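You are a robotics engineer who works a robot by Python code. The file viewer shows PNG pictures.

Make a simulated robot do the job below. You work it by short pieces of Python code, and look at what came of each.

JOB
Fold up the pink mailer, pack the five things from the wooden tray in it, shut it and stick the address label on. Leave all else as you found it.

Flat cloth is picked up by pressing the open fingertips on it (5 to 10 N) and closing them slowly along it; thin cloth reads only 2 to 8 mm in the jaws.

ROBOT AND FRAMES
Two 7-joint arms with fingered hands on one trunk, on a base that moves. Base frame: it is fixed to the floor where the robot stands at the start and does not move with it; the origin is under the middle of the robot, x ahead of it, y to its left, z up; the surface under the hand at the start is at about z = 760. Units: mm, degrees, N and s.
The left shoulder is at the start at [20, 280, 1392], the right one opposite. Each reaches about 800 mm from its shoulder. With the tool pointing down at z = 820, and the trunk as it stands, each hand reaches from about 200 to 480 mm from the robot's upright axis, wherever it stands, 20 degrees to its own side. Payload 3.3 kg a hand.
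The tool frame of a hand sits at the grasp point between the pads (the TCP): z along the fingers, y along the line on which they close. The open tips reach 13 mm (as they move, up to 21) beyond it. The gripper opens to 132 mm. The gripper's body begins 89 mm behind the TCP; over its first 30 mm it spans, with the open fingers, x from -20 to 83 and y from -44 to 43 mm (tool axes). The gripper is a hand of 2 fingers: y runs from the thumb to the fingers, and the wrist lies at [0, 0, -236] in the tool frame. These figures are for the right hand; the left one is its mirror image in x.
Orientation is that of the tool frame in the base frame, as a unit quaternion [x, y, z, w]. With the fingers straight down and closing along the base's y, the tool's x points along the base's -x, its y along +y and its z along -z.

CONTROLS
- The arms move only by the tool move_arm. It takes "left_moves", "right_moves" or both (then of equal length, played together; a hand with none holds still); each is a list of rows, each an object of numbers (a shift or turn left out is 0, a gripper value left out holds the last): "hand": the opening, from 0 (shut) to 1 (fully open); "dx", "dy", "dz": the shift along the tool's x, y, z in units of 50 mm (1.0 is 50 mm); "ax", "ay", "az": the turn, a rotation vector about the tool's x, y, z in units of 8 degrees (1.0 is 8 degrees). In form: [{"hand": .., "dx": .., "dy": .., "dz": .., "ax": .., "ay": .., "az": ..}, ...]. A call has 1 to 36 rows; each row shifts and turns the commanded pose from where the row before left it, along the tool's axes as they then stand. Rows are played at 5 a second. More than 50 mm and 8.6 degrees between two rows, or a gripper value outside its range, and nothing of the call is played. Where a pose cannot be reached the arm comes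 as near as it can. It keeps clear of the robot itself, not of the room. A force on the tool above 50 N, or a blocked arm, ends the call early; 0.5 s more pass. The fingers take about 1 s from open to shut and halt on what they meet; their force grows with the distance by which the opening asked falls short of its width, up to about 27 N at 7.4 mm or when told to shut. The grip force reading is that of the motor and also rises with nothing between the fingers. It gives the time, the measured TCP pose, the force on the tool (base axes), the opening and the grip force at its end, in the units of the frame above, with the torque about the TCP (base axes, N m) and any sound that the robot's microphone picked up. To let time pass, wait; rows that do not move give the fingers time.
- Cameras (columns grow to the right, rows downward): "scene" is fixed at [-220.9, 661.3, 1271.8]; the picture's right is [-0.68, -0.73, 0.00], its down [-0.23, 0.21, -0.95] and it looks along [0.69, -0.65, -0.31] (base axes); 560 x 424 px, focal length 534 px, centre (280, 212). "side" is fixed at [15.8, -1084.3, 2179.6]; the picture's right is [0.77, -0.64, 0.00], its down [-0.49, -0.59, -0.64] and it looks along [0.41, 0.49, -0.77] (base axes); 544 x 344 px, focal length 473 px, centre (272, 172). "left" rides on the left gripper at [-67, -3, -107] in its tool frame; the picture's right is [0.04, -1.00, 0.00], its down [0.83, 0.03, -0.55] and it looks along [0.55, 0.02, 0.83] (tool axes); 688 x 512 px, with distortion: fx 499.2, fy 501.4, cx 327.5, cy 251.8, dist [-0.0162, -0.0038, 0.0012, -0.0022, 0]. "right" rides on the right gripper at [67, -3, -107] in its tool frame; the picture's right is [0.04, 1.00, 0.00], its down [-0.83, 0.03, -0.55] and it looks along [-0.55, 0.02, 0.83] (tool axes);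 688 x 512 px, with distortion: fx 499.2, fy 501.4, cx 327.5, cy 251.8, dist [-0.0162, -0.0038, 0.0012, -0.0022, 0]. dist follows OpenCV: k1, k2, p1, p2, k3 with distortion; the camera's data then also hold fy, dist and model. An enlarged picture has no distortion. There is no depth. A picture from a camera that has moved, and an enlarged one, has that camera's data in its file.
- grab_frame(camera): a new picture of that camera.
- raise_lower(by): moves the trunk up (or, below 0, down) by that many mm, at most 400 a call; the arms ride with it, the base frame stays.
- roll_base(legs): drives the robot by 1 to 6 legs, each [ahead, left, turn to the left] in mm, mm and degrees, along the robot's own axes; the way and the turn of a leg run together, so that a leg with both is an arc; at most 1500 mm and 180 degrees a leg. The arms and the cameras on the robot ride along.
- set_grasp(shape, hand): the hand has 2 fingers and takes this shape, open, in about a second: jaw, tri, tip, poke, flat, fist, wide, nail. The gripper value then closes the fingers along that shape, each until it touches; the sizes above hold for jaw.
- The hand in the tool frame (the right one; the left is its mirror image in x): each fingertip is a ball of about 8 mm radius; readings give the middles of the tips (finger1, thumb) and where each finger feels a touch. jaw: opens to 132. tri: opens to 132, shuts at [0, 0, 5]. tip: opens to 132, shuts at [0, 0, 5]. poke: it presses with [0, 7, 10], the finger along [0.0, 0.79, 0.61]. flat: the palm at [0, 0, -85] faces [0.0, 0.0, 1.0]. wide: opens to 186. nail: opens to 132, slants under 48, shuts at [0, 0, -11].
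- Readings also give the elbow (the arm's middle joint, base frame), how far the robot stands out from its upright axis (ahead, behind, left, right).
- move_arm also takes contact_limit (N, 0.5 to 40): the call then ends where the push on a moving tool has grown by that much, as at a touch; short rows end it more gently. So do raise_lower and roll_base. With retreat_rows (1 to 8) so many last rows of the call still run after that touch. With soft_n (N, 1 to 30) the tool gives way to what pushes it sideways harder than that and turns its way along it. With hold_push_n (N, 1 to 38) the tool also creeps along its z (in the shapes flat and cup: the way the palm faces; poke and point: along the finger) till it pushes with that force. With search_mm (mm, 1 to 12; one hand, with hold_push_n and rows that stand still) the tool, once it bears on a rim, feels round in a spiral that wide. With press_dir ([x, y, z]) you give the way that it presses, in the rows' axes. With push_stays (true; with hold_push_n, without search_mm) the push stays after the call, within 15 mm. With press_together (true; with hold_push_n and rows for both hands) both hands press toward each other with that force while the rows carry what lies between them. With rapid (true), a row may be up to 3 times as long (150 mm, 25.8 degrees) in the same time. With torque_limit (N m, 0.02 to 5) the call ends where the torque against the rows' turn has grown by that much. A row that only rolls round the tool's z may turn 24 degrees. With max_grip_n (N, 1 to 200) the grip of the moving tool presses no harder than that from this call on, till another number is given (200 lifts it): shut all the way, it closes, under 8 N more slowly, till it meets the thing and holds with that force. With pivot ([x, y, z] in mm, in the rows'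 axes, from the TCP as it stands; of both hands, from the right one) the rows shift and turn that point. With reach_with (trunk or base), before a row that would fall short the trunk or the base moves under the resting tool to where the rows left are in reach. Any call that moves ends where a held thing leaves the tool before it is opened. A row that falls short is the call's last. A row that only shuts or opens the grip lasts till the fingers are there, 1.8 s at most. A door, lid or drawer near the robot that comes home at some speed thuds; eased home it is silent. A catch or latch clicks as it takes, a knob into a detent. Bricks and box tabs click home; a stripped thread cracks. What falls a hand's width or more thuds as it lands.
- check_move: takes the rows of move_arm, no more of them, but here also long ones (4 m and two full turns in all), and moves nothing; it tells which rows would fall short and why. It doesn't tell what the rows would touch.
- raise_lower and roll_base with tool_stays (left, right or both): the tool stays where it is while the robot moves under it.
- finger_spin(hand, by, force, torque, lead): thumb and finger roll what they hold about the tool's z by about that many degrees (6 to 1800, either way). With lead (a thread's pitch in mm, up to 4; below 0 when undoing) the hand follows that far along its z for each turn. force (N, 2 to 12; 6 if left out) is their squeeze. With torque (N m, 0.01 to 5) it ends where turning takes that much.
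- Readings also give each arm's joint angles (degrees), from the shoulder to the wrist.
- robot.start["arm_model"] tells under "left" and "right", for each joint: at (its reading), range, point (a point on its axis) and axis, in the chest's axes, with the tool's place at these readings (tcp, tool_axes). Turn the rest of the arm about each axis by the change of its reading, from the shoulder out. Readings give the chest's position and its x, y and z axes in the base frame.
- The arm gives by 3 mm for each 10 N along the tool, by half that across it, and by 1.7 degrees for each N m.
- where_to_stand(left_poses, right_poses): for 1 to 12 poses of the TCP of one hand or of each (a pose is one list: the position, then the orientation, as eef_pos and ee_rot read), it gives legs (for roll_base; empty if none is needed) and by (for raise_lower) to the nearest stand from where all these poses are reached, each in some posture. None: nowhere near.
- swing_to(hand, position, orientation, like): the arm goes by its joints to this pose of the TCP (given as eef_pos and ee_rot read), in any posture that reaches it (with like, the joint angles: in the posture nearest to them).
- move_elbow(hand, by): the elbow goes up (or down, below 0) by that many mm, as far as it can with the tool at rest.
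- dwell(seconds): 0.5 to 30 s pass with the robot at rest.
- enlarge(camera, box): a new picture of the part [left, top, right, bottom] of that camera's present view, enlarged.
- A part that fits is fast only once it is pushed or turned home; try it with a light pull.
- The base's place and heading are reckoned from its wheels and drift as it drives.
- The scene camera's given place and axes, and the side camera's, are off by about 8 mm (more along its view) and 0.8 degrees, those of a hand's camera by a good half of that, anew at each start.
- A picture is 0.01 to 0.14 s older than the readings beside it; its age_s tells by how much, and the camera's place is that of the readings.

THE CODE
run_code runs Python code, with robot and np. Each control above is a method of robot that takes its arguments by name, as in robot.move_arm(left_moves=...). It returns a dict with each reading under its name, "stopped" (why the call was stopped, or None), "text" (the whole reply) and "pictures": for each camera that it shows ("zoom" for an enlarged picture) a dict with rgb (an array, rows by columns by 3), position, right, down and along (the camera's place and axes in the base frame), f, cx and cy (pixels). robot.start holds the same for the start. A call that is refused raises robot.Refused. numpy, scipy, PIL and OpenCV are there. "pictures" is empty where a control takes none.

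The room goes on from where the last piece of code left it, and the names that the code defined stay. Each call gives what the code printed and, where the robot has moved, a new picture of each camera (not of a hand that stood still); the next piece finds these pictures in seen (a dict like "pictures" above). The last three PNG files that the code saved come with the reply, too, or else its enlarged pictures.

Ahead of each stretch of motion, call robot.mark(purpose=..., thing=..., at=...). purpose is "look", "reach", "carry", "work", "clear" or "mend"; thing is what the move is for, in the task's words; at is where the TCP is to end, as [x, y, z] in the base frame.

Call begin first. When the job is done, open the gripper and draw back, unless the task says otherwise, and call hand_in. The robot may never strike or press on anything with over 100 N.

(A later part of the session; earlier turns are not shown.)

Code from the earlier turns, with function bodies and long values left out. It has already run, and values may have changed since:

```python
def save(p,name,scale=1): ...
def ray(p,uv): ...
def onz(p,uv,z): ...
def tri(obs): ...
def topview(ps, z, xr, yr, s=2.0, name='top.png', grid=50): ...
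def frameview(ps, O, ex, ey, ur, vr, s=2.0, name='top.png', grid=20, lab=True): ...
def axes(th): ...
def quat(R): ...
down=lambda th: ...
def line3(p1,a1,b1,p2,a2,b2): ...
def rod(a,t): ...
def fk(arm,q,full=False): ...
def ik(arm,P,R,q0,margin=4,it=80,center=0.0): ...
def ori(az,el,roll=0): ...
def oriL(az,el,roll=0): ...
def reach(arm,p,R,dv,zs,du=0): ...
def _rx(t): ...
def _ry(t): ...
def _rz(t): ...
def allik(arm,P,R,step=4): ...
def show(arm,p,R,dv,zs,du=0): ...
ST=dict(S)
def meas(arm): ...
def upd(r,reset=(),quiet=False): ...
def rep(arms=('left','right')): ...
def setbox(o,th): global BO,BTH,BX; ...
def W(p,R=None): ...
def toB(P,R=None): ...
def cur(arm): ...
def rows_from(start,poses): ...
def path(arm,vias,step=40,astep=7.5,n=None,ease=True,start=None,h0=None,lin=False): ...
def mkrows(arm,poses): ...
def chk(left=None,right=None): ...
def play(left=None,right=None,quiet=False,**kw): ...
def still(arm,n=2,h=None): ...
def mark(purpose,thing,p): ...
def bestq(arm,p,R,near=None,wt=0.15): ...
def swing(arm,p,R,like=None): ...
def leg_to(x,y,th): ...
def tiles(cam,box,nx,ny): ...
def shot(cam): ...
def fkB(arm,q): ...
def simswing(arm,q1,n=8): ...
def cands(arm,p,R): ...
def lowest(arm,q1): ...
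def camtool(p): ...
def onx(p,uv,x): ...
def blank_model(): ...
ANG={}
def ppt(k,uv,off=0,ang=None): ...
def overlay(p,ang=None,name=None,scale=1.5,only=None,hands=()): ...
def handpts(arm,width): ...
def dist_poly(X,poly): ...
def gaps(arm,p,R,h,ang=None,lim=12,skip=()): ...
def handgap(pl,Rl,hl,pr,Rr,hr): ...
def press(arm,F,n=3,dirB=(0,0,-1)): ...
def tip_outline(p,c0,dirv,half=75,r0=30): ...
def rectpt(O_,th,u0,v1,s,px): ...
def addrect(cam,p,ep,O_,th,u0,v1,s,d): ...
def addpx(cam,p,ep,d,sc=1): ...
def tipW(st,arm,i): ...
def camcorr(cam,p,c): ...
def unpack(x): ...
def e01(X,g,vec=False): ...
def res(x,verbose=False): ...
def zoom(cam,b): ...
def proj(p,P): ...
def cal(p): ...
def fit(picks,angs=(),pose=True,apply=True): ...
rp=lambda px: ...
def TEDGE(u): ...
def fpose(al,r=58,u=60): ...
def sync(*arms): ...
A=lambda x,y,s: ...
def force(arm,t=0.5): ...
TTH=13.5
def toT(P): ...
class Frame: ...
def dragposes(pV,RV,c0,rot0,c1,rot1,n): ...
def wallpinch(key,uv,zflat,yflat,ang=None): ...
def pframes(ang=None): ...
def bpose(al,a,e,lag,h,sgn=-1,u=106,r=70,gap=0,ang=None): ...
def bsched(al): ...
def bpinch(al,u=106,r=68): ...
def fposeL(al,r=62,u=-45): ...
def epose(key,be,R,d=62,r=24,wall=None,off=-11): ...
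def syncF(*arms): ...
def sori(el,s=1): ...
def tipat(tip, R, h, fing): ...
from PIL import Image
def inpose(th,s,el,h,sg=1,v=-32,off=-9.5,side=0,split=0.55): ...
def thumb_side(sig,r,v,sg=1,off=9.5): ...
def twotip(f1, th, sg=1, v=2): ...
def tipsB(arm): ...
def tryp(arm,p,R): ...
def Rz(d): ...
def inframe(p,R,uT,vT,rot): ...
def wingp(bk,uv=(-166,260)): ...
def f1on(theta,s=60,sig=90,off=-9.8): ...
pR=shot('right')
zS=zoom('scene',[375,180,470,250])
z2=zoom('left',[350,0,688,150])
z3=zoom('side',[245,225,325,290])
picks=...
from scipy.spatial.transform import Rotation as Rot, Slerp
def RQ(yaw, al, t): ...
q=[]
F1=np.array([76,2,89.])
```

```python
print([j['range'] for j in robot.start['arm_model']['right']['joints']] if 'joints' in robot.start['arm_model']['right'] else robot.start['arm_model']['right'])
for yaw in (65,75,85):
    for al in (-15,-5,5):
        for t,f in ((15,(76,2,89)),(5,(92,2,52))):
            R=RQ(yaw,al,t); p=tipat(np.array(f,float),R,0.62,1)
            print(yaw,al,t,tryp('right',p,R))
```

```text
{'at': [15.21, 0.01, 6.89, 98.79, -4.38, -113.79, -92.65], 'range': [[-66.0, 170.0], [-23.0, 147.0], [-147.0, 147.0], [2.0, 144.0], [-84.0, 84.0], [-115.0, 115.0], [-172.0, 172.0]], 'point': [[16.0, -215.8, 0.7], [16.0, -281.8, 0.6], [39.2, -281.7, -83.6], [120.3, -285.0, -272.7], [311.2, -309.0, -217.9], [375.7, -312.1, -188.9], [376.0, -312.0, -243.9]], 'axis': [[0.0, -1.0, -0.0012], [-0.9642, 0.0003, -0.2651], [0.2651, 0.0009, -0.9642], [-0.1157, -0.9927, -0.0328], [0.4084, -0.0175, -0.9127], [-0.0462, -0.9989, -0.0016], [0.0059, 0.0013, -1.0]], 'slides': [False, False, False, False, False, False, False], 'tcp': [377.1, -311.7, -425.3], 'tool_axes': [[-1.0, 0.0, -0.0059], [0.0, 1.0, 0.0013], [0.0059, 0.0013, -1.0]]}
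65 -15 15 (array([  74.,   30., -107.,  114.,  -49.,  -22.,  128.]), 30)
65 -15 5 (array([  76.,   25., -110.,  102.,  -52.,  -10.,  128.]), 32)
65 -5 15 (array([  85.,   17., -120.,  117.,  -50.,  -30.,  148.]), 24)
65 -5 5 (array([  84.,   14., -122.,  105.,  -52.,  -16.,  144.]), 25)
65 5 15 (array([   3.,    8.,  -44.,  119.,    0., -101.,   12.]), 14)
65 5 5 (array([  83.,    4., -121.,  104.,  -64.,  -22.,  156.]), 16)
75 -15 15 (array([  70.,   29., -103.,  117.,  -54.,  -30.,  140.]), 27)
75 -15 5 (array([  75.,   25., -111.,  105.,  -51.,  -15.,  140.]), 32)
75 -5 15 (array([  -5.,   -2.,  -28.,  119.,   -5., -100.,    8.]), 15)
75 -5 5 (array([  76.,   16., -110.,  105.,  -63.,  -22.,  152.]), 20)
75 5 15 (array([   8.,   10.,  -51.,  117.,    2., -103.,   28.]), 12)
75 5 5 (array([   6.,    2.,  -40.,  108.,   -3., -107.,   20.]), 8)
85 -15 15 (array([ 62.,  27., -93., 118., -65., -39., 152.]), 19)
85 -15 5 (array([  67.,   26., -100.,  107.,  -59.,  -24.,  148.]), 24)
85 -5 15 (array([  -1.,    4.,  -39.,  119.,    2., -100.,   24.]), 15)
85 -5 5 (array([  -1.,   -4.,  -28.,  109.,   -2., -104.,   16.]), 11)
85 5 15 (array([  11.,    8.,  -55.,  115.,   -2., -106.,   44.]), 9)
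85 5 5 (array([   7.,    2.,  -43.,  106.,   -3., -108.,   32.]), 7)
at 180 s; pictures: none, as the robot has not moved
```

```python
q=q[:3]
for yaw,al,t,h in [(3,0,19,.55),(10,-2,17,.68),(18,-4,15.5,.78),(26,-6,14.5,.85),(34,-8,13.5,.88),(42,-10,13,.89),(50,-11.5,12.5,.89),(58,-13,12.5,.89),(66,-14,12.5,.88),(73,-15,13,.83),(78,-15,14,.73),(80,-15,15,.62)]:
    R=RQ(yaw,al,t); p=tipat(F1,R,h,1); q.append((p,R,h))
    th=p+R@np.array([0,-8.3-66*h,5])
    print(yaw,np.round(p),np.round(th),gaps('right',p,R,h,skip=('inR',)))
q2=[]
for th_,s_,yaw,al,t in [(107,49,80,-14,11),(119,49,80,-13,7),(131,49,80,-11,3),(143,49,81,-8,-2),(154,49,82,-4,-7),(164,49,84,0,-11),(173,49,86,4,-14),(180,49,88,7,-16)]:
    f1,an=f1on(th_,s_,90); an.update(front=88)
    R=RQ(yaw,al,t); h=(92/R[1,1]-16.6)/132
    p=tipat(np.array([f1[0],2,f1[1]]),R,h,1); q2.append((p,R,h))
    th=p+R@np.array([0,-8.3-66*h,5])
    print(th_,np.round(f1),np.round(p),round(h,2),np.round(th),gaps('right',p,R,h,an),tryp('right',p,R))
qq=q+q2
for a_,b_ in zip(qq[:-1],qq[1:]): print(round(np.degrees(Rot.from_matrix(a_[1].T@b_[1]).magnitude()),1),end=' ')
chk(right=qq)
```

```text
3 [120.  -0.  79.] [160.  -2.  60.] {}
10 [128.  -7.  78.] [176. -16.  58.] {}
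18 [132. -16.  78.] [186. -34.  57.] {}
26 [133. -25.  78.] [188. -53.  57.] {}
34 [131. -34.  78.] [183. -70.  58.] {}
42 [126. -42.  79.] [173. -85.  59.] {}
50 [120. -48.  79.] [160. -98.  60.] {}
58 [112. -54.  79.] [ 145. -109.   60.] {}
66 [104. -58.  79.] [ 129. -116.   60.] {'front': (8.0, 't2.2'), 'feR': (8.7, 't2.2')}
73 [ 96. -57.  80.] [ 112. -116.   61.] {'front': (7.2, 't2.2'), 'feR': (10.3, 't2.2')}
78 [ 89. -52.  80.] [  99. -105.   62.] {'front': (-1.1, 't2.2')}
80 [ 86. -46.  81.] [ 93. -92.  64.] {'front': (-7.5, 't2.2')}
107 [74. 77.] [ 83. -45.  73.] 0.6 [ 90. -90.  59.] {'front': (-2.5, 't2.5'), 'inR': (0.5, 'f2.5')} (array([ 68.,  25., -98., 112., -61., -30., 148.]), 23)
119 [75. 67.] [ 85. -44.  66.] 0.59 [ 92. -90.  55.] {'front': (-2.4, 't2.5'), 'inR': (0.5, 'f2.5')} (array([  76.,   20., -109.,  109.,  -55.,  -22.,  152.]), 20)
131 [79. 57.] [ 88. -44.  59.] 0.58 [ 95. -90.  52.] {'front': (-2.2, 't2.5'), 'inR': (0.5, 'f2.5')} (array([  74.,   18., -107.,  103.,  -60.,  -18.,  152.]), 20)
143 [85. 48.] [ 93. -44.  54.] 0.58 [100. -90.  51.] {'front': (-2.2, 't2.5'), 'inR': (0.5, 'f2.5')} (array([  73.,   14., -103.,   96.,  -68.,  -14.,  152.]), 16)
154 [92. 40.] [ 98. -43.  51.] 0.58 [105. -90.  52.] {'front': (-3.0, 't1.5'), 'feR': (10.1, 't1.5'), 'stripR': (9.1, 't1.4'), 'inR': (0.5, 'f2.5')} (array([  79.,    8., -112.,   90.,  -65.,   -4.,  156.]), 16)
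164 [99. 35.] [104. -43.  49.] 0.59 [109. -90.  53.] {'front': (-4.6, 't1.5'), 'feR': (7.7, 't1.5'), 'sideR': (10.6, 't1.5'), 'stripR': (6.6, 't1.4'), 'inR': (0.5, 'f2.5')} (array([  79.,    3., -113.,   82.,  -69.,    1.,  156.]), 15)
173 [106.  32.] [109. -43.  48.] 0.59 [112. -90.  55.] {'front': (-5.9, 't1.5'), 'feR': (5.1, 't2.1'), 'beR': (9.4, 'f2.4'), 'sideR': (8.1, 't1.5'), 'stripR': (4.2, 't1.5'), 'inR': (0.5, 'f2.5')} (array([  79.,   -2., -116.,   76.,  -72.,    6.,  156.]), 12)
180 [112.  30.] [113. -43.  48.] 0.6 [115. -90.  56.] {'front': (-6.6, 't1.5'), 'feR': (3.2, 't2.3'), 'beR': (3.8, 'f2.4'), 'sideR': (5.9, 't2.5'), 'stripR': (2.3, 't1.5'), 'inR': (0.5, 'f2.5')} (array([  76.,   -4., -111.,   68.,  -80.,    4.,  152.]), 4)
5.2 1.7 5.4 7.0 7.8 7.8 7.8 7.8 7.8 7.8 7.8 6.9 5.1 2.2 4.1 4.1 4.5 5.9 6.4 5.8 5.1 3.7 right_moves 23 every row is in reach
right fingertips at the last pose, as now bent (base frame): [[501.0, -527.0, 795.0], [432.0, -558.0, 817.0]]
at 180 s; pictures: scene, side
```

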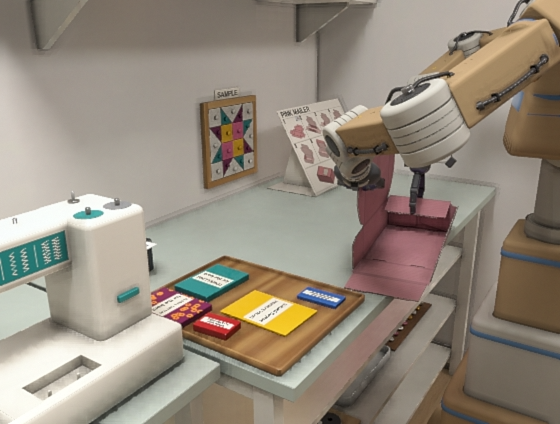

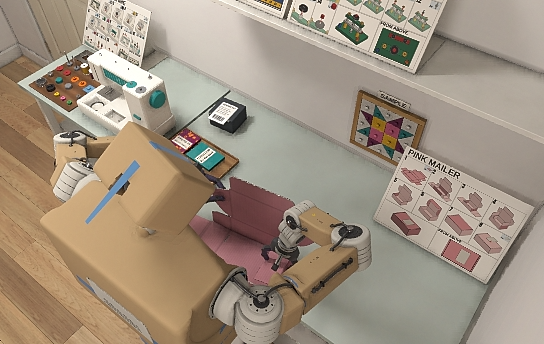

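```python
mark('mend','front wall of the pink mailer',q[-1][0])
r=play(right=q[:3])
rep(('right',)); tp=tipsB('right'); print(tp)
if abs(tp[0][0]-76)<7 and abs(tp[0][2]-89)<7:
    r=play(right=q[3:])
    rep(); print(ST.get('right_touch'), ST['right_moment'], tipsB('right'))
ANG.update(front=88)
pR=shot('right'); pL=shot('left')
overlay(pR,name='o2.png'); zS=zoom('scene',[375,180,470,250]); overlay(zS,name='o3.png',scale=1.8)
```

```text
right joints allow a turn about the tool's z of: [120.0, -240.0]
right t 180.9 box [107.8   2.9  79.1] cmd-meas [1.1 0.1 1. ] ang 0.5 F [ 2.4 -0.2 -1.8] w 66.6 g 15.3 q [  80   27 -111   98  -46   -2   59]
[array([65.9,  3.8, 90. ]), array([142.5,   3.1,  59.8])]
at 181 s; pictures: scene, right, side, o2.png, o3.png
```

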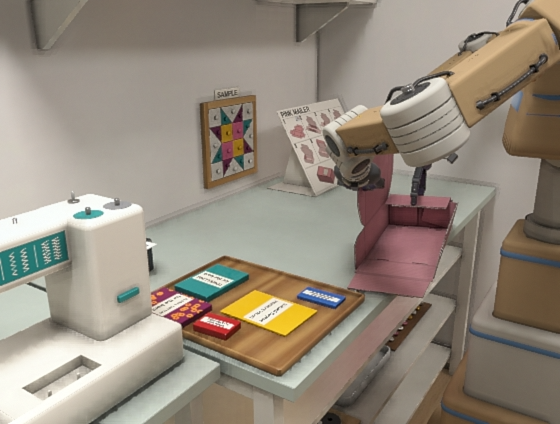

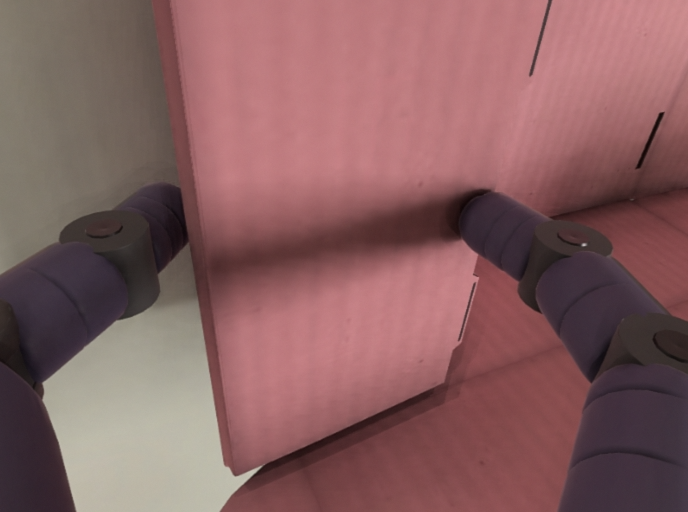

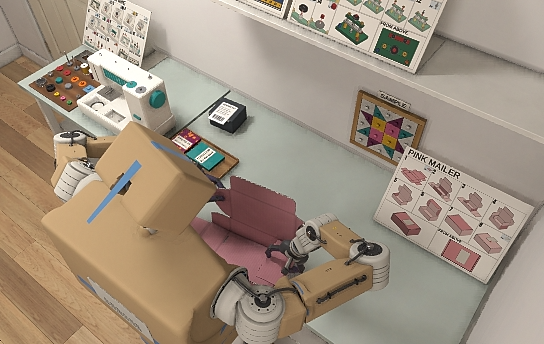

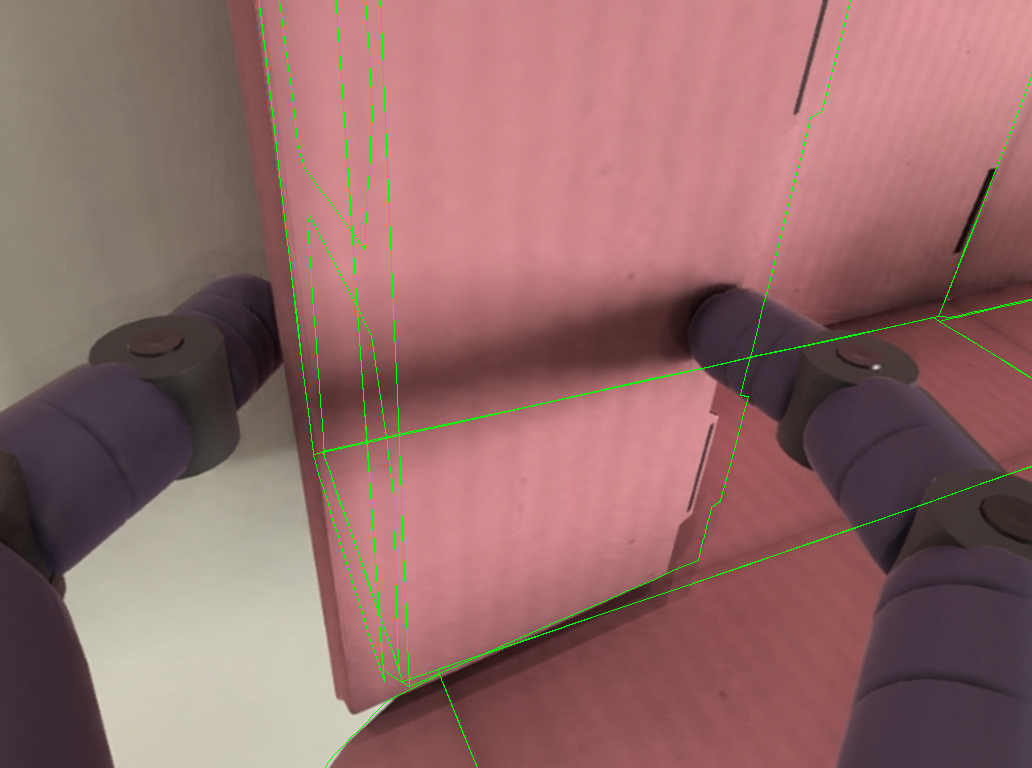

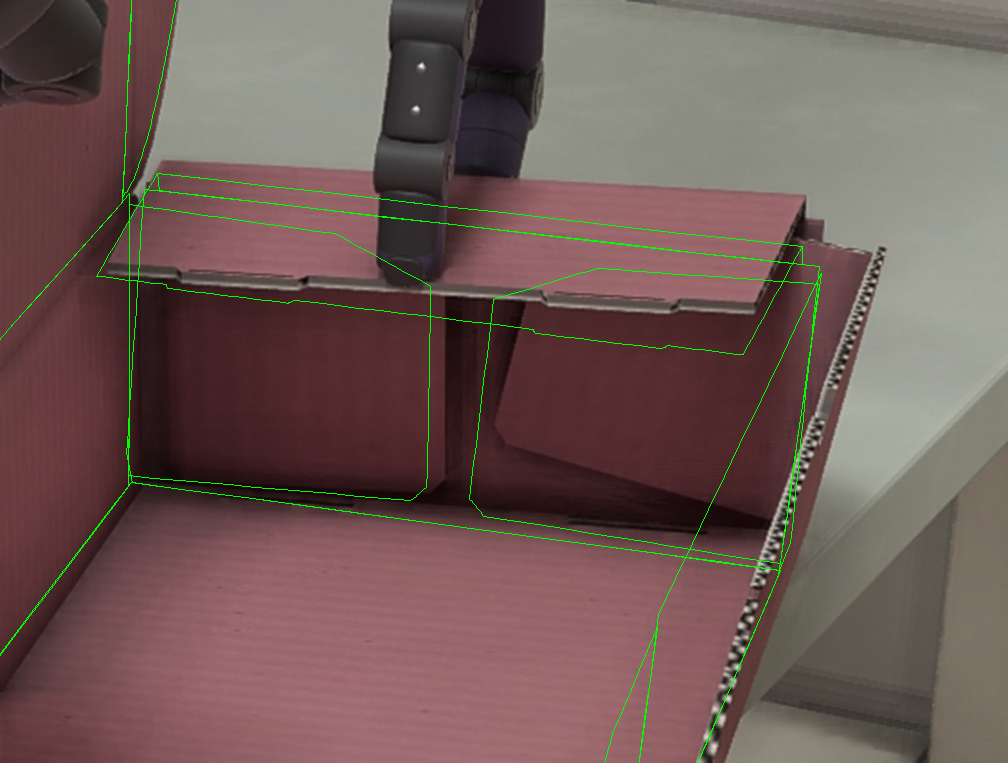

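```python
q=[]
for f1,t in [((63.5,89),(146,57)),((64,96),(143,57)),((67,102),(140,58))]:
    p,R,h,el=twotip(f1,t,v=3); q.append((p,R,h)); print(np.round(p),round(el),round(h,2))
mark('mend','right inner wall of the pink mailer',q[-1][0])
r=play(right=q)
rep(); print(ST.get('right_touch'), ST['right_moment'], tipsB('right'))
ANG.update(front=77,sideR=88,stripR=35,inR=47)
pR=shot('right'); pL=shot('left')
overlay(pR,name='o2.png'); zS=zoom('scene',[375,180,470,250]); overlay(zS,name='o3.png',scale=1.8); overlay(pL,name='o1.png')
```

```text
[107.   3.  78.] 69 0.54
[106.   3.  81.] 64 0.54
[106.   3.  84.] 59 0.52
right joints allow a turn about the tool's z of: [130.0, -240.0]
left t 182.0 box [-148.6   80.1  177.6] cmd-meas [-0.9  0.7 -0. ] ang 0.3 F [-1.2  0.2  1.5] w 9.0 g 19.6 q [ 38  60 -61 108 -33  11 138]
right t 182.0 box [105.1   4.6  83.3] cmd-meas [ 1.  -1.6  1. ] ang 0.2 F [ 2.2 -1.2 -1. ] w 60.9 g 5.0 q [  77   33 -109   97  -40    4   52]
[[-1.2, 37.5, 14.2], [-0.3, -33.0, 7.3]] [-0.01, 0.01, 0.03] [array([70.6,  4.4, 98.9]), array([136.1,   4.5,  59.5])]
at 182 s; pictures: scene, right, side, o2.png, o3.png, o1.png
```

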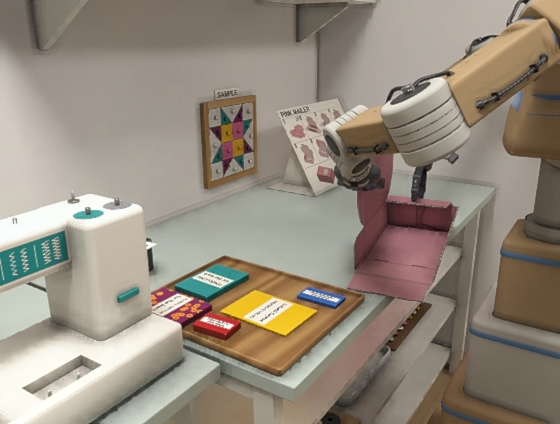

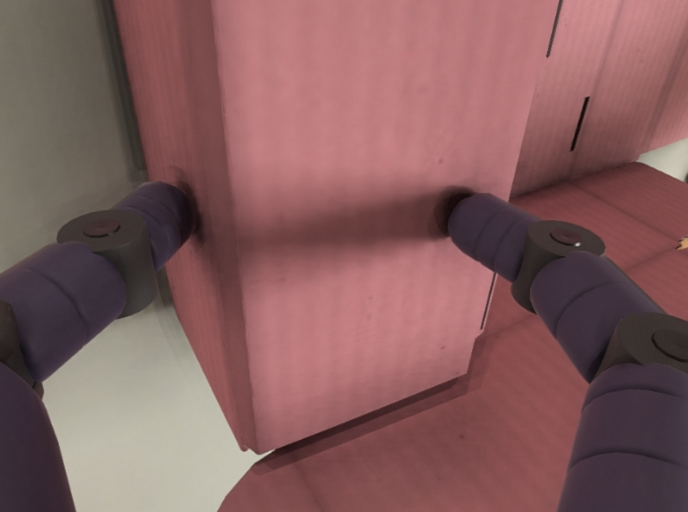

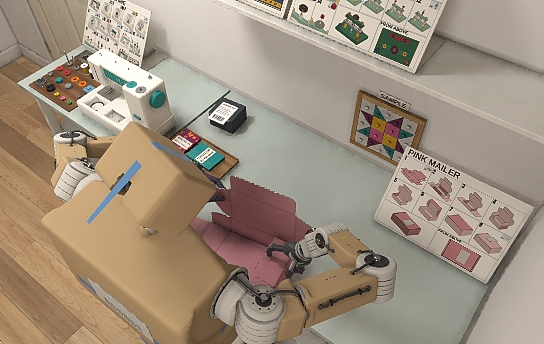

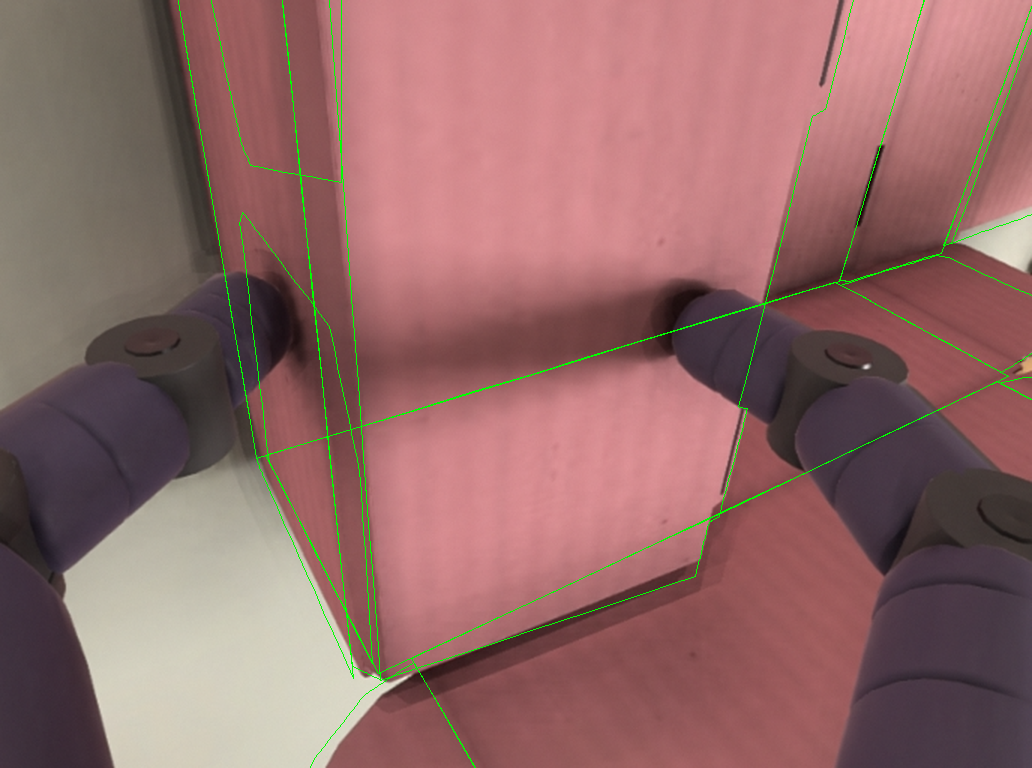

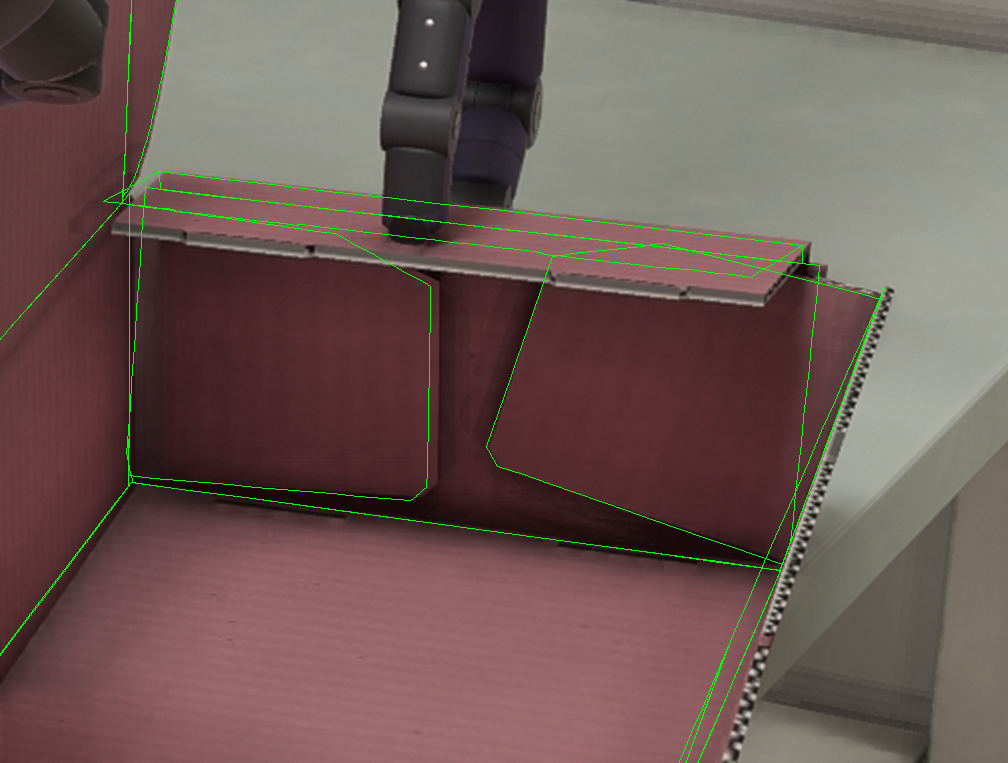

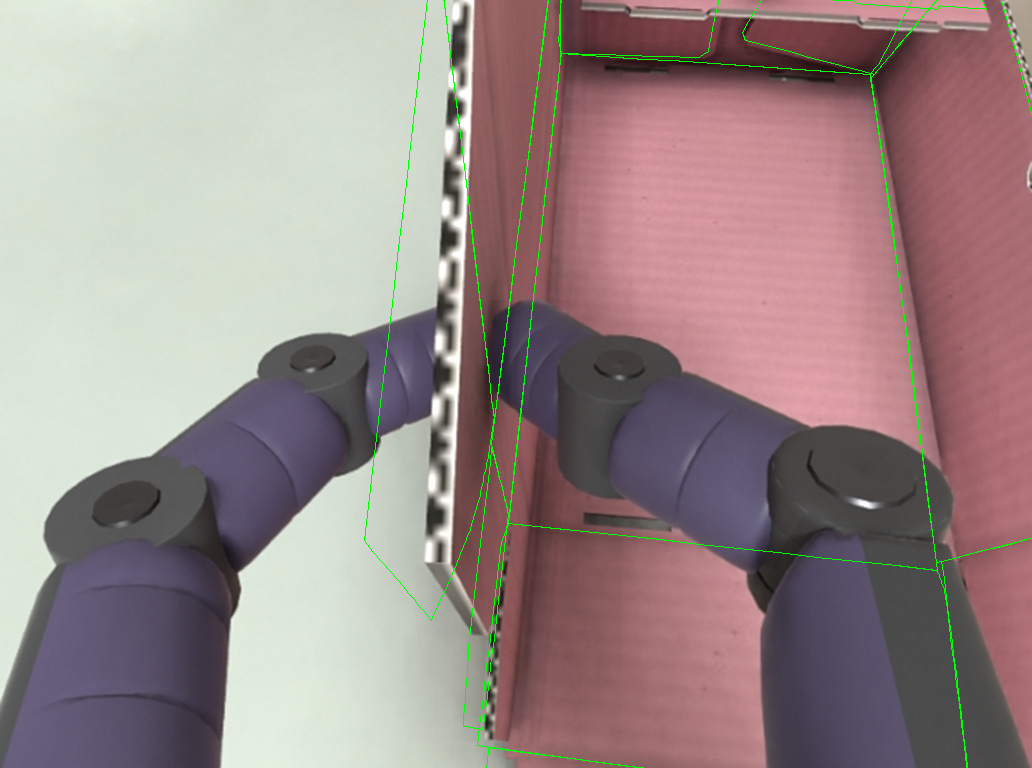

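```python
picks=[(zS,A(281,508,1.8),'base',(121.9,43.3)),(zS,A(628,554,1.8),'base',(121.9,-43.3)),(pL,A(627,521,1.5),'base',(-121.9,43.3)),(pL,A(637,69,1.5),'base',(121.9,43.3)),(pL,A(802,77,1.5),'base',(121.9,-43.3)),(zS,A(889,289,1.8),'front',(125.7,-159.8),-1),
(zS,A(113,222,1.8),'inR',(289.1,76),-1.8),(zS,A(764,294,1.8),'inR',(289.1,-76),-1.8),(pR,(467,375),'inR',(289.1,76),-1.8),(pR,(260,453),'inR',(214.2,79),-1.8)]
fit(picks,angs=('sideR','inR','front'),pose=True,apply=True)
print(tipsB('right'))
F1=np.array([73,2,93.])
q=[]
for yaw,al,t,h in [(3,0,26,.58),(10,-2,22,.70),(17.5,-4,19,.79),(25,-6,17,.85),(33,-8,15.5,.88),(41,-10,14.5,.90),(49,-11.5,14,.90),(57,-13,14,.90),(65,-14,14,.89),(72,-15,14.5,.84),(77,-15,15.5,.74),(79,-15,17,.62)]:
    R=RQ(yaw,al,t); p=tipat(F1+np.array([0,0,3.])*(t>20),R,h,1); q.append((p,R,h))
    th=p+R@np.array([0,-8.3-66*h,5])
    print(yaw,np.round(p),np.round(th),gaps('right',p,R,h,skip=('inR',)))
qq=[cur('right')]+q
print([round(np.degrees(Rot.from_matrix(a_[1].T@b_[1]).magnitude()),1) for a_,b_ in zip(qq[:-1],qq[1:])])
chk(right=q)
```

```text
shift [-0.6 -4.4  1.2] {'sideR': 87.8, 'inR': 51.0, 'front': 78.4} res [0.6 0.2 1.  1.1 0.3 0.5 1.  1.  2.1 0.6]
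[array([71.4,  7.3, 98.9]), array([136.9,   6. ,  59.5])]
3 [117.  -0.  80.] [157.  -2.  55.] {}
10 [125.  -7.  80.] [173. -16.  55.] {}
17.5 [129. -15.  78.] [182. -32.  54.] {}
25 [130. -24.  79.] [185. -50.  55.] {}
33 [128. -33.  80.] [180. -68.  58.] {}
41 [124. -41.  81.] [172. -84.  59.] {}
49 [118. -48.  81.] [159. -97.  60.] {}
57 [110. -53.  81.] [ 145. -108.   60.] {}
65 [102. -58.  81.] [ 128. -116.   61.] {'front': (9.2, 't2.2'), 'feR': (9.8, 't2.2')}
72 [ 94. -57.  82.] [ 111. -115.   61.] {'front': (8.9, 't2.2')}
77 [ 87. -53.  82.] [  98. -105.   62.] {'front': (0.9, 't2.2')}
79 [ 84. -45.  83.] [ 91. -90.  64.] {'front': (-8.3, 't2.2')}
[np.float64(5.4), np.float64(7.6), np.float64(7.7), np.float64(7.4), np.float64(7.8), np.float64(7.8), np.float64(7.8), np.float64(7.8), np.float64(7.8), np.float64(6.8), np.float64(5.1), np.float64(2.5)]
right_moves 12 every row is in reach
right fingertips at the last pose, as now bent (base frame): [[480.0, -495.0, 852.0], [419.0, -537.0, 830.0]]
at 182 s; pictures: scene, side
```

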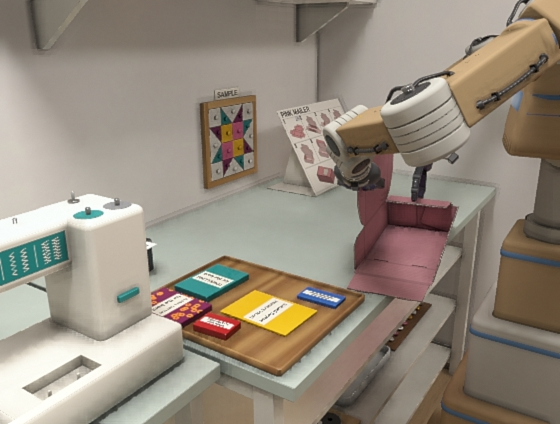

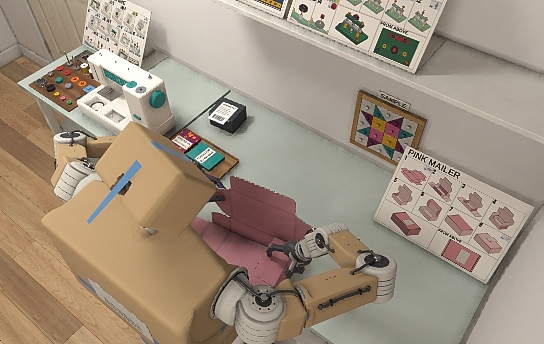

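```python
mark('mend','front wall of the pink mailer',q[-1][0])
r=play(right=q)
rep(); print(ST.get('right_touch'), ST['right_moment'], tipsB('right'))
ANG.update(front=88)
pR=shot('right'); pL=shot('left')
overlay(pR,name='o2.png'); zS=zoom('scene',[375,180,470,250]); overlay(zS,name='o3.png',scale=1.8)
```

```text
right joints allow a turn about the tool's z of: [30.0, -330.0]
left t 184.9 box [-147.7   90.6  178.3] cmd-meas [ 0.7 -2.4 -0.7] ang 0.6 F [-0.1  8.8  2.6] w 9.0 g 19.6 q [ 38  60 -60 108 -33  11 138]
right t 184.9 box [ 84.1 -49.2  86.8] cmd-meas [-0.6  3.8 -3.6] ang 3.9 F [  3.  -14.7  16.8] w 105.1 g 15.0 q [  71   26 -104  121  -57  -37  146]
[[-4.8, 51.6, -48.0], [3.3, -65.4, -6.5]] [-0.88, -1.14, 1.6] [array([70.5, -3.8, 93. ]), array([  99.3, -111.2,   61.2])]
at 185 s; pictures: scene, right, left, side, o2.png, o3.png
```

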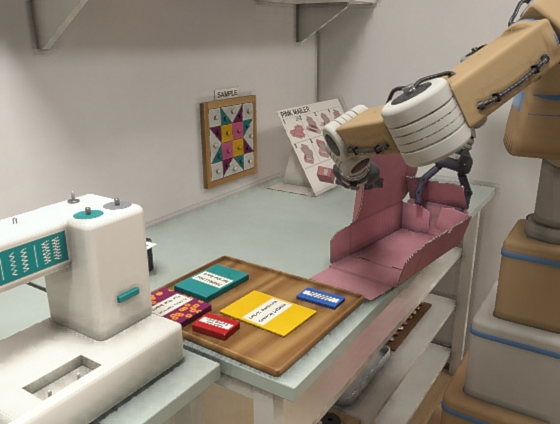

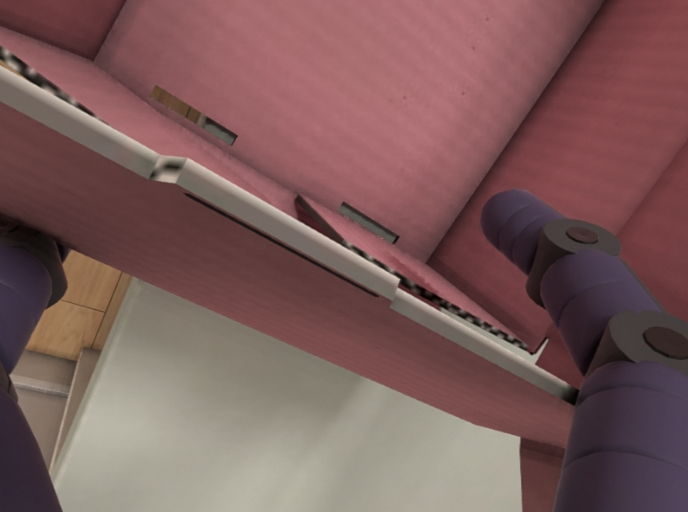

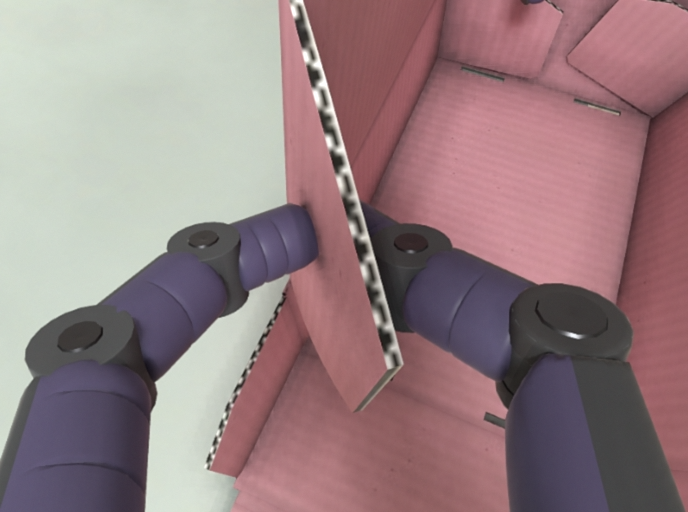

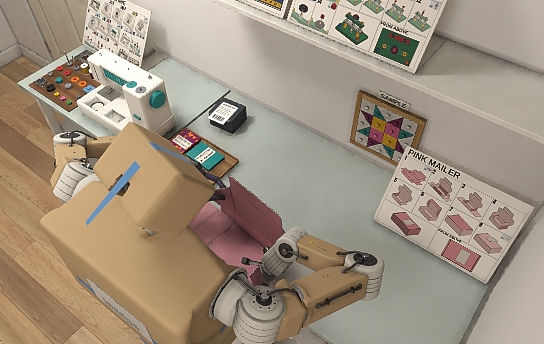

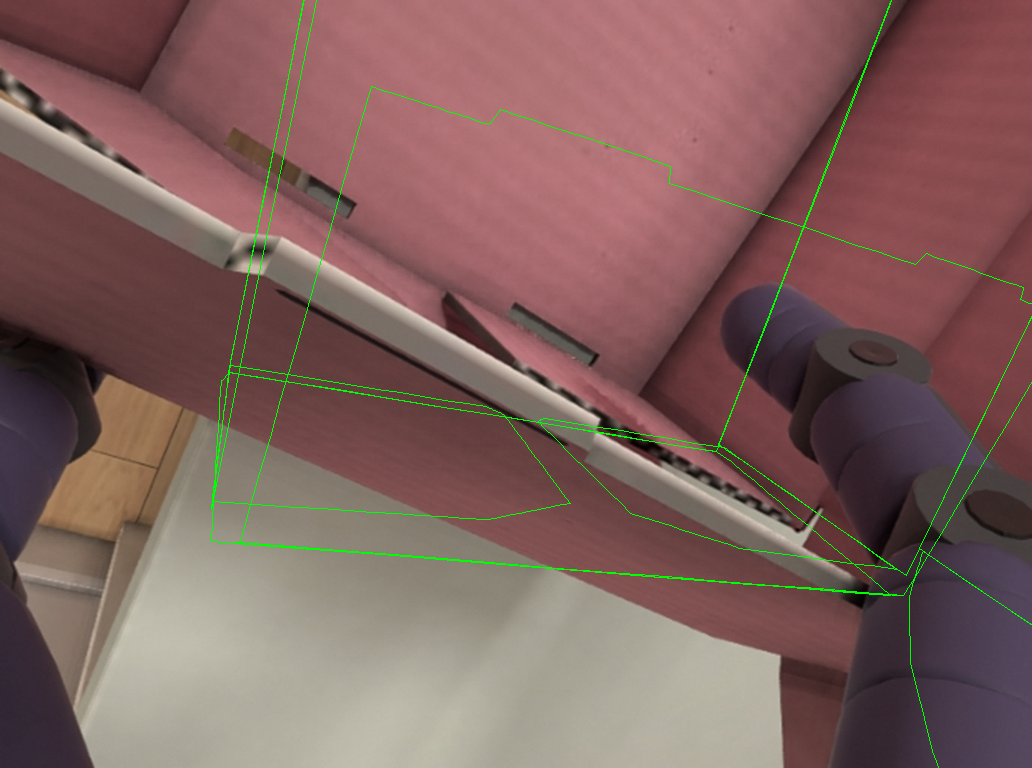

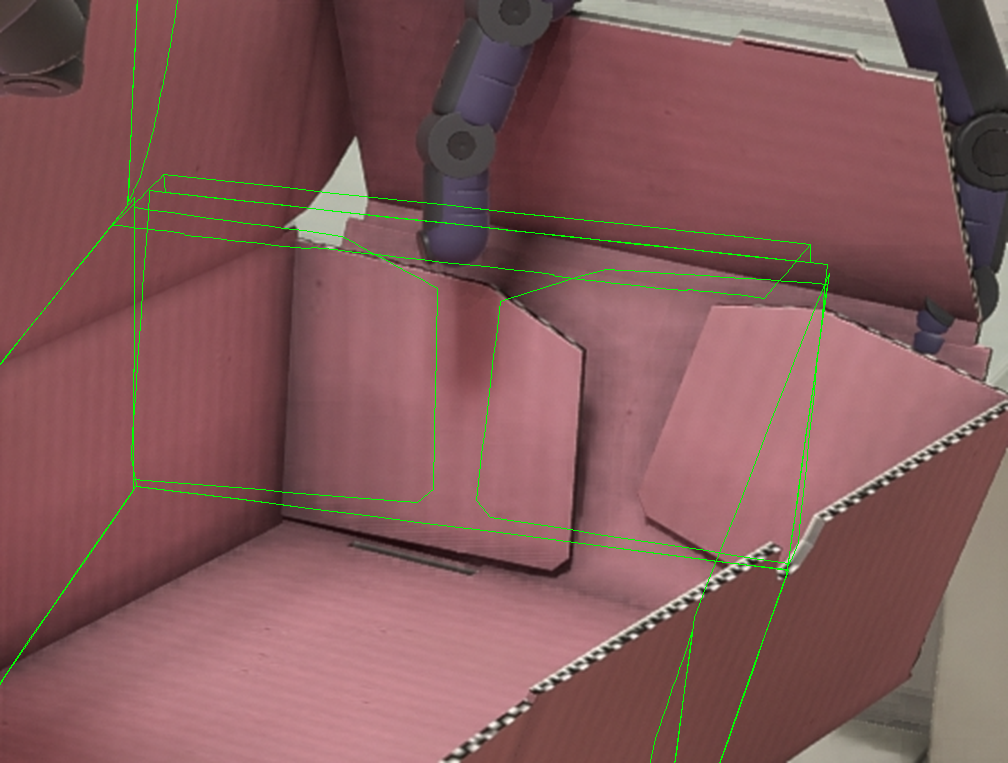

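```python
pS=shot('scene'); zA=zoom('scene',[290,150,490,310]); zB=zoom('scene',[440,190,480,225]); 
Image.fromarray(zB['rgb']).resize((1120,848),Image.BICUBIC).save('z1.png')
print(ST['text'])
old=(BO.copy(),BTH)
with Frame(-5,60,-14): o_,t_=BO.copy(),BTH
setbox(o_,t_)
ANG.update(sideR=75,stripR=20,inR=25,front=72,back=88,feR=85,beR=85)
picks=[(zS,A(413,558,1.8),'base',(121.9,43.3)),(pL,(483,73),'base',(121.9,43.3)),(pL,(598,107),'base',(121.9,-43.3)),(pR,A(292,172,1.5),'base',(121.9,-43.3)),(pR,A(555,333,1.5),'base',(121.9,43.3)),(zS,A(283,518,1.8),'base',(126,81)),(pL,(651,117),'base',(126,-81)),(pL,(209,467),'beL',(-202,141))]
fit(picks,angs=('back',),pose=True,apply=True)
print(toT(BO),BTH-TTH)
overlay(zA,name='o1.png',scale=2); overlay(pL,name='o2.png')
```

```text
time: 184.9
left_eef_pos: [479.3, -251.4, 940.9]
left_ee_rot: [0.424, 0.756, -0.241, 0.436]
left_contact_force: [8.0, 3.7, 2.6]
left_moment: [0.02, -0.02, 0.15]
left_width: 9.0
left_grasp_force: 19.6
left_shape: jaw
left_fingertips: [[0.1, 8.5, 2.8], [-0.1, -4.9, 2.4]]
left_touch: [[-2.3, 5.3, 5.6], [0.1, -0.5, 1.0]]
left_joint angles: [38.4, 60.0, -60.4, 107.7, -32.7, 11.2, 138.0]
left_elbow: [152.1, 30.6, 1147.8]
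right_eef_pos: [445.6, -520.0, 849.4]
right_ee_rot: [0.409, 0.893, 0.183, -0.033]
right_contact_force: [-12.2, -8.7, 16.8]
right_moment: [-0.88, -1.14, 1.6]
right_width: 105.1
right_grasp_force: 15.0
right_shape: jaw
right_fingertips: [[-0.4, 47.0, 8.4], [0.1, -68.6, 5.4]]
right_touch: [[-4.8, 51.6, -48.0], [3.3, -65.4, -6.5]]
right_joint angles: [71.0, 26.3, -104.1, 121.1, -56.9, -36.8, 146.0]
right_elbow: [516.2, -807.2, 1172.8]
right joints allow a turn about the tool's z of: [30.0, -330.0]
trunk travel left (down, up): [-553.0, 208.0]
robot x, y, heading: [152.0, -506.1, 14.4]
stands out: [427.0, 284.0, 594.0, 446.0]
chest position: [153.8, -501.1, 1271.7]
chest axes: [[0.9688, 0.2477, -0.0115], [-0.2477, 0.9688, -0.0009], [0.0109, 0.0037, 0.9999]]
shift [-31.6 -13.1   6.7] {'back': 88.4} res [0.2 0.6 1.1 0.7 0.8 0.6 0.3 0.6]
[-38.87762468  54.91497006   0.        ] -7.294595426351476
at 185 s; pictures: z1.png, o1.png, o2.png
```

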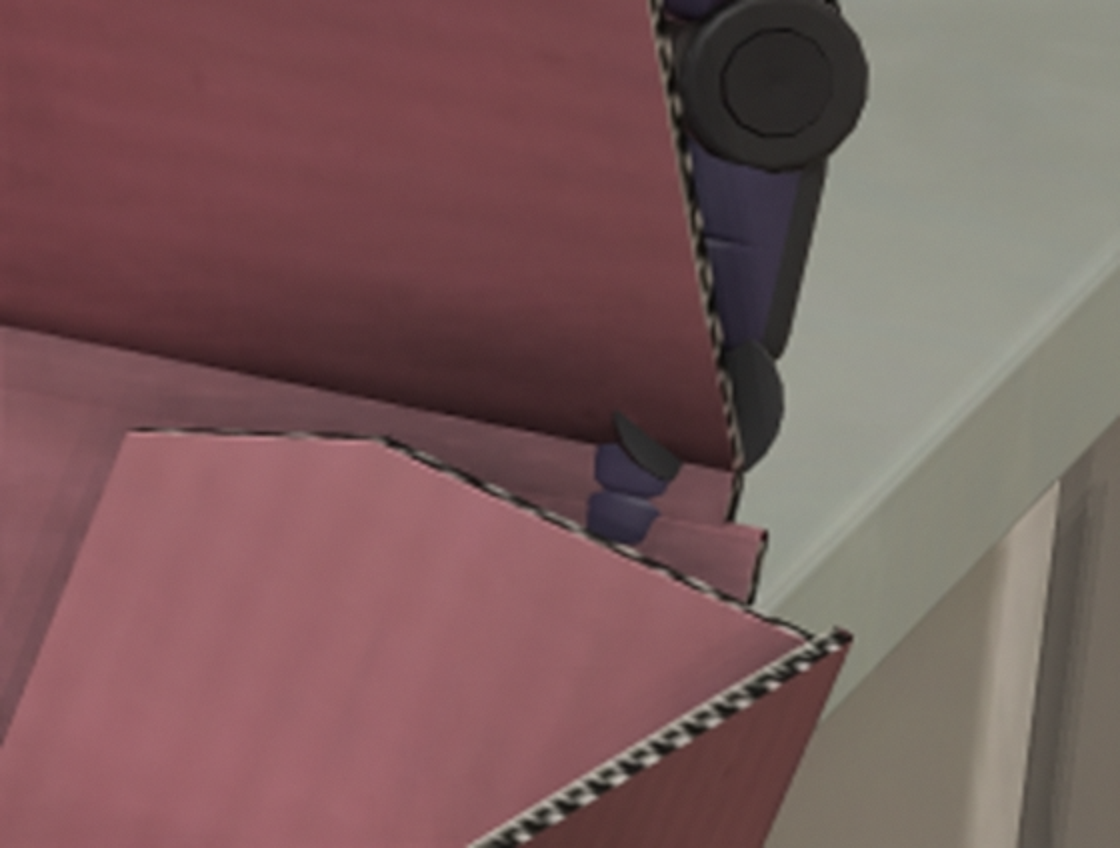

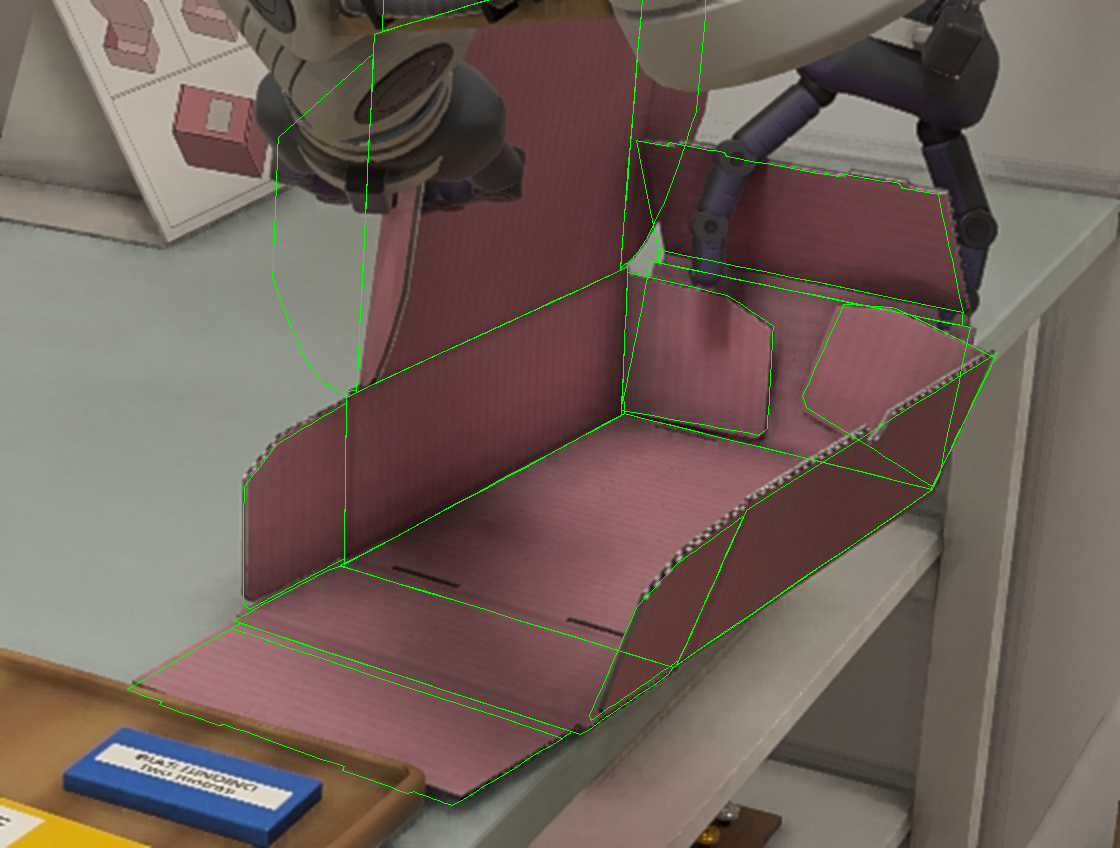

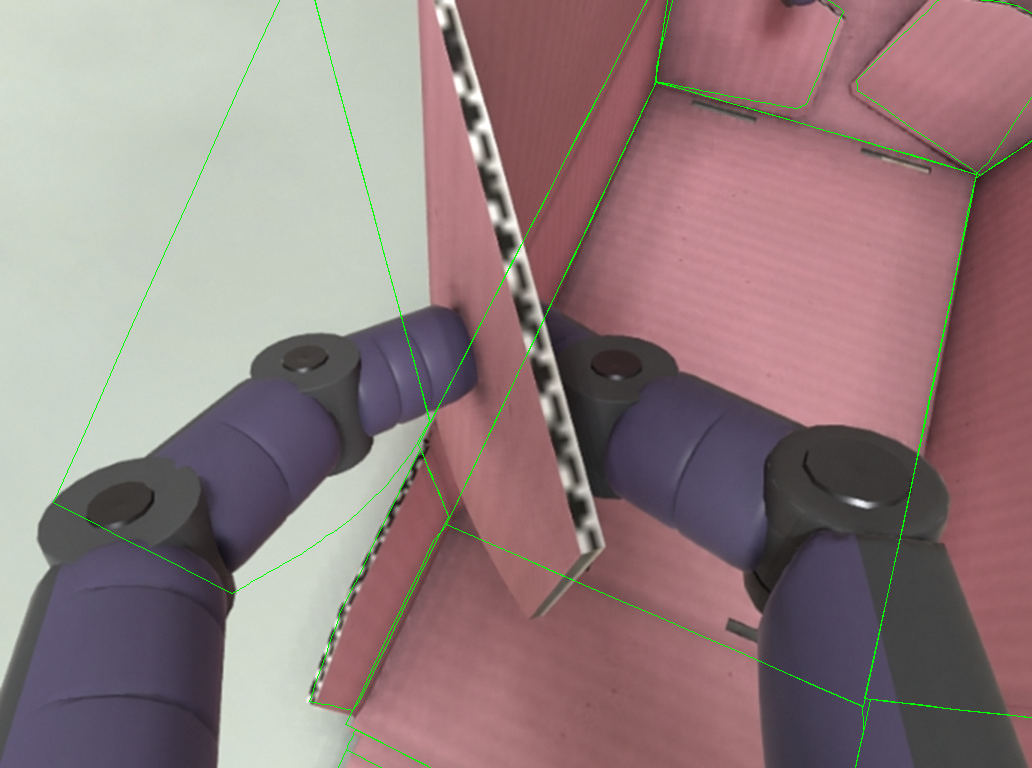

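```python
print(tipsB('right'), [np.round(ppt('stripR',(210,v),-1),1) for v in (-70,-60)])
p0,R0=cur('right')[:2]
f1=np.array(tipsB('right')[0]); f1=p0+R0@np.array([0,8.3+66*.62,5])
q=[]
for dy,h,du in [(7,.78,0),(14,.86,2),(21,.88,6)]:
    R=Rz(dy)@R0; p=tipat(f1+np.array([du,0,3.]),R,h,1); q.append((p,R,h))
    print(np.round(p),np.round(p+R@np.array([0,-8.3-66*h,5])))
mark('mend','right side wall of the pink mailer',q[-1][0])
r=play(right=q)
rep(); print(ST.get('right_touch'), ST['right_moment'], tipsB('right'))
pR=shot('right'); pL=shot('left'); zA=zoom('scene',[290,150,490,310]); overlay(zA,name='o1.png',scale=2)
```

```text
[array([97. , 25.1, 93. ]), array([157.1, -68.4,  61.2])] [array([149.7, -70. ,  77.9]), array([149.7, -60. ,  77.9])]
[133. -15.  83.] [164. -61.  61.]
[144. -14.  82.] [184. -60.  58.]
[154. -10.  81.] [200. -51.  57.]
right joints allow a turn about the tool's z of: [60.0, -300.0]
left t 186.6 box [-137.3   45.5  178. ] cmd-meas [-0.9  1.  -0.4] ang 0.5 F [-0.8  0.5  0.1] w 9.1 g 19.9 q [ 38  60 -61 108 -33  11 138]
right t 186.6 box [153.3  -8.2  78.9] cmd-meas [ 0.7 -1.4  2.3] ang 0.1 F [ 0.7  0.3 -0.5] w 116.4 g 0.1 q [  72   36 -106  117  -48  -21  116]
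[[-4.8, 51.6, -48.0], [3.3, -65.4, -6.5]] [-0.02, 0.0, -0.01] [array([103.4,  32.5,  93.3]), array([200.6, -49.8,  54.9])]
at 187 s; pictures: scene, right, left, side, o1.png
```

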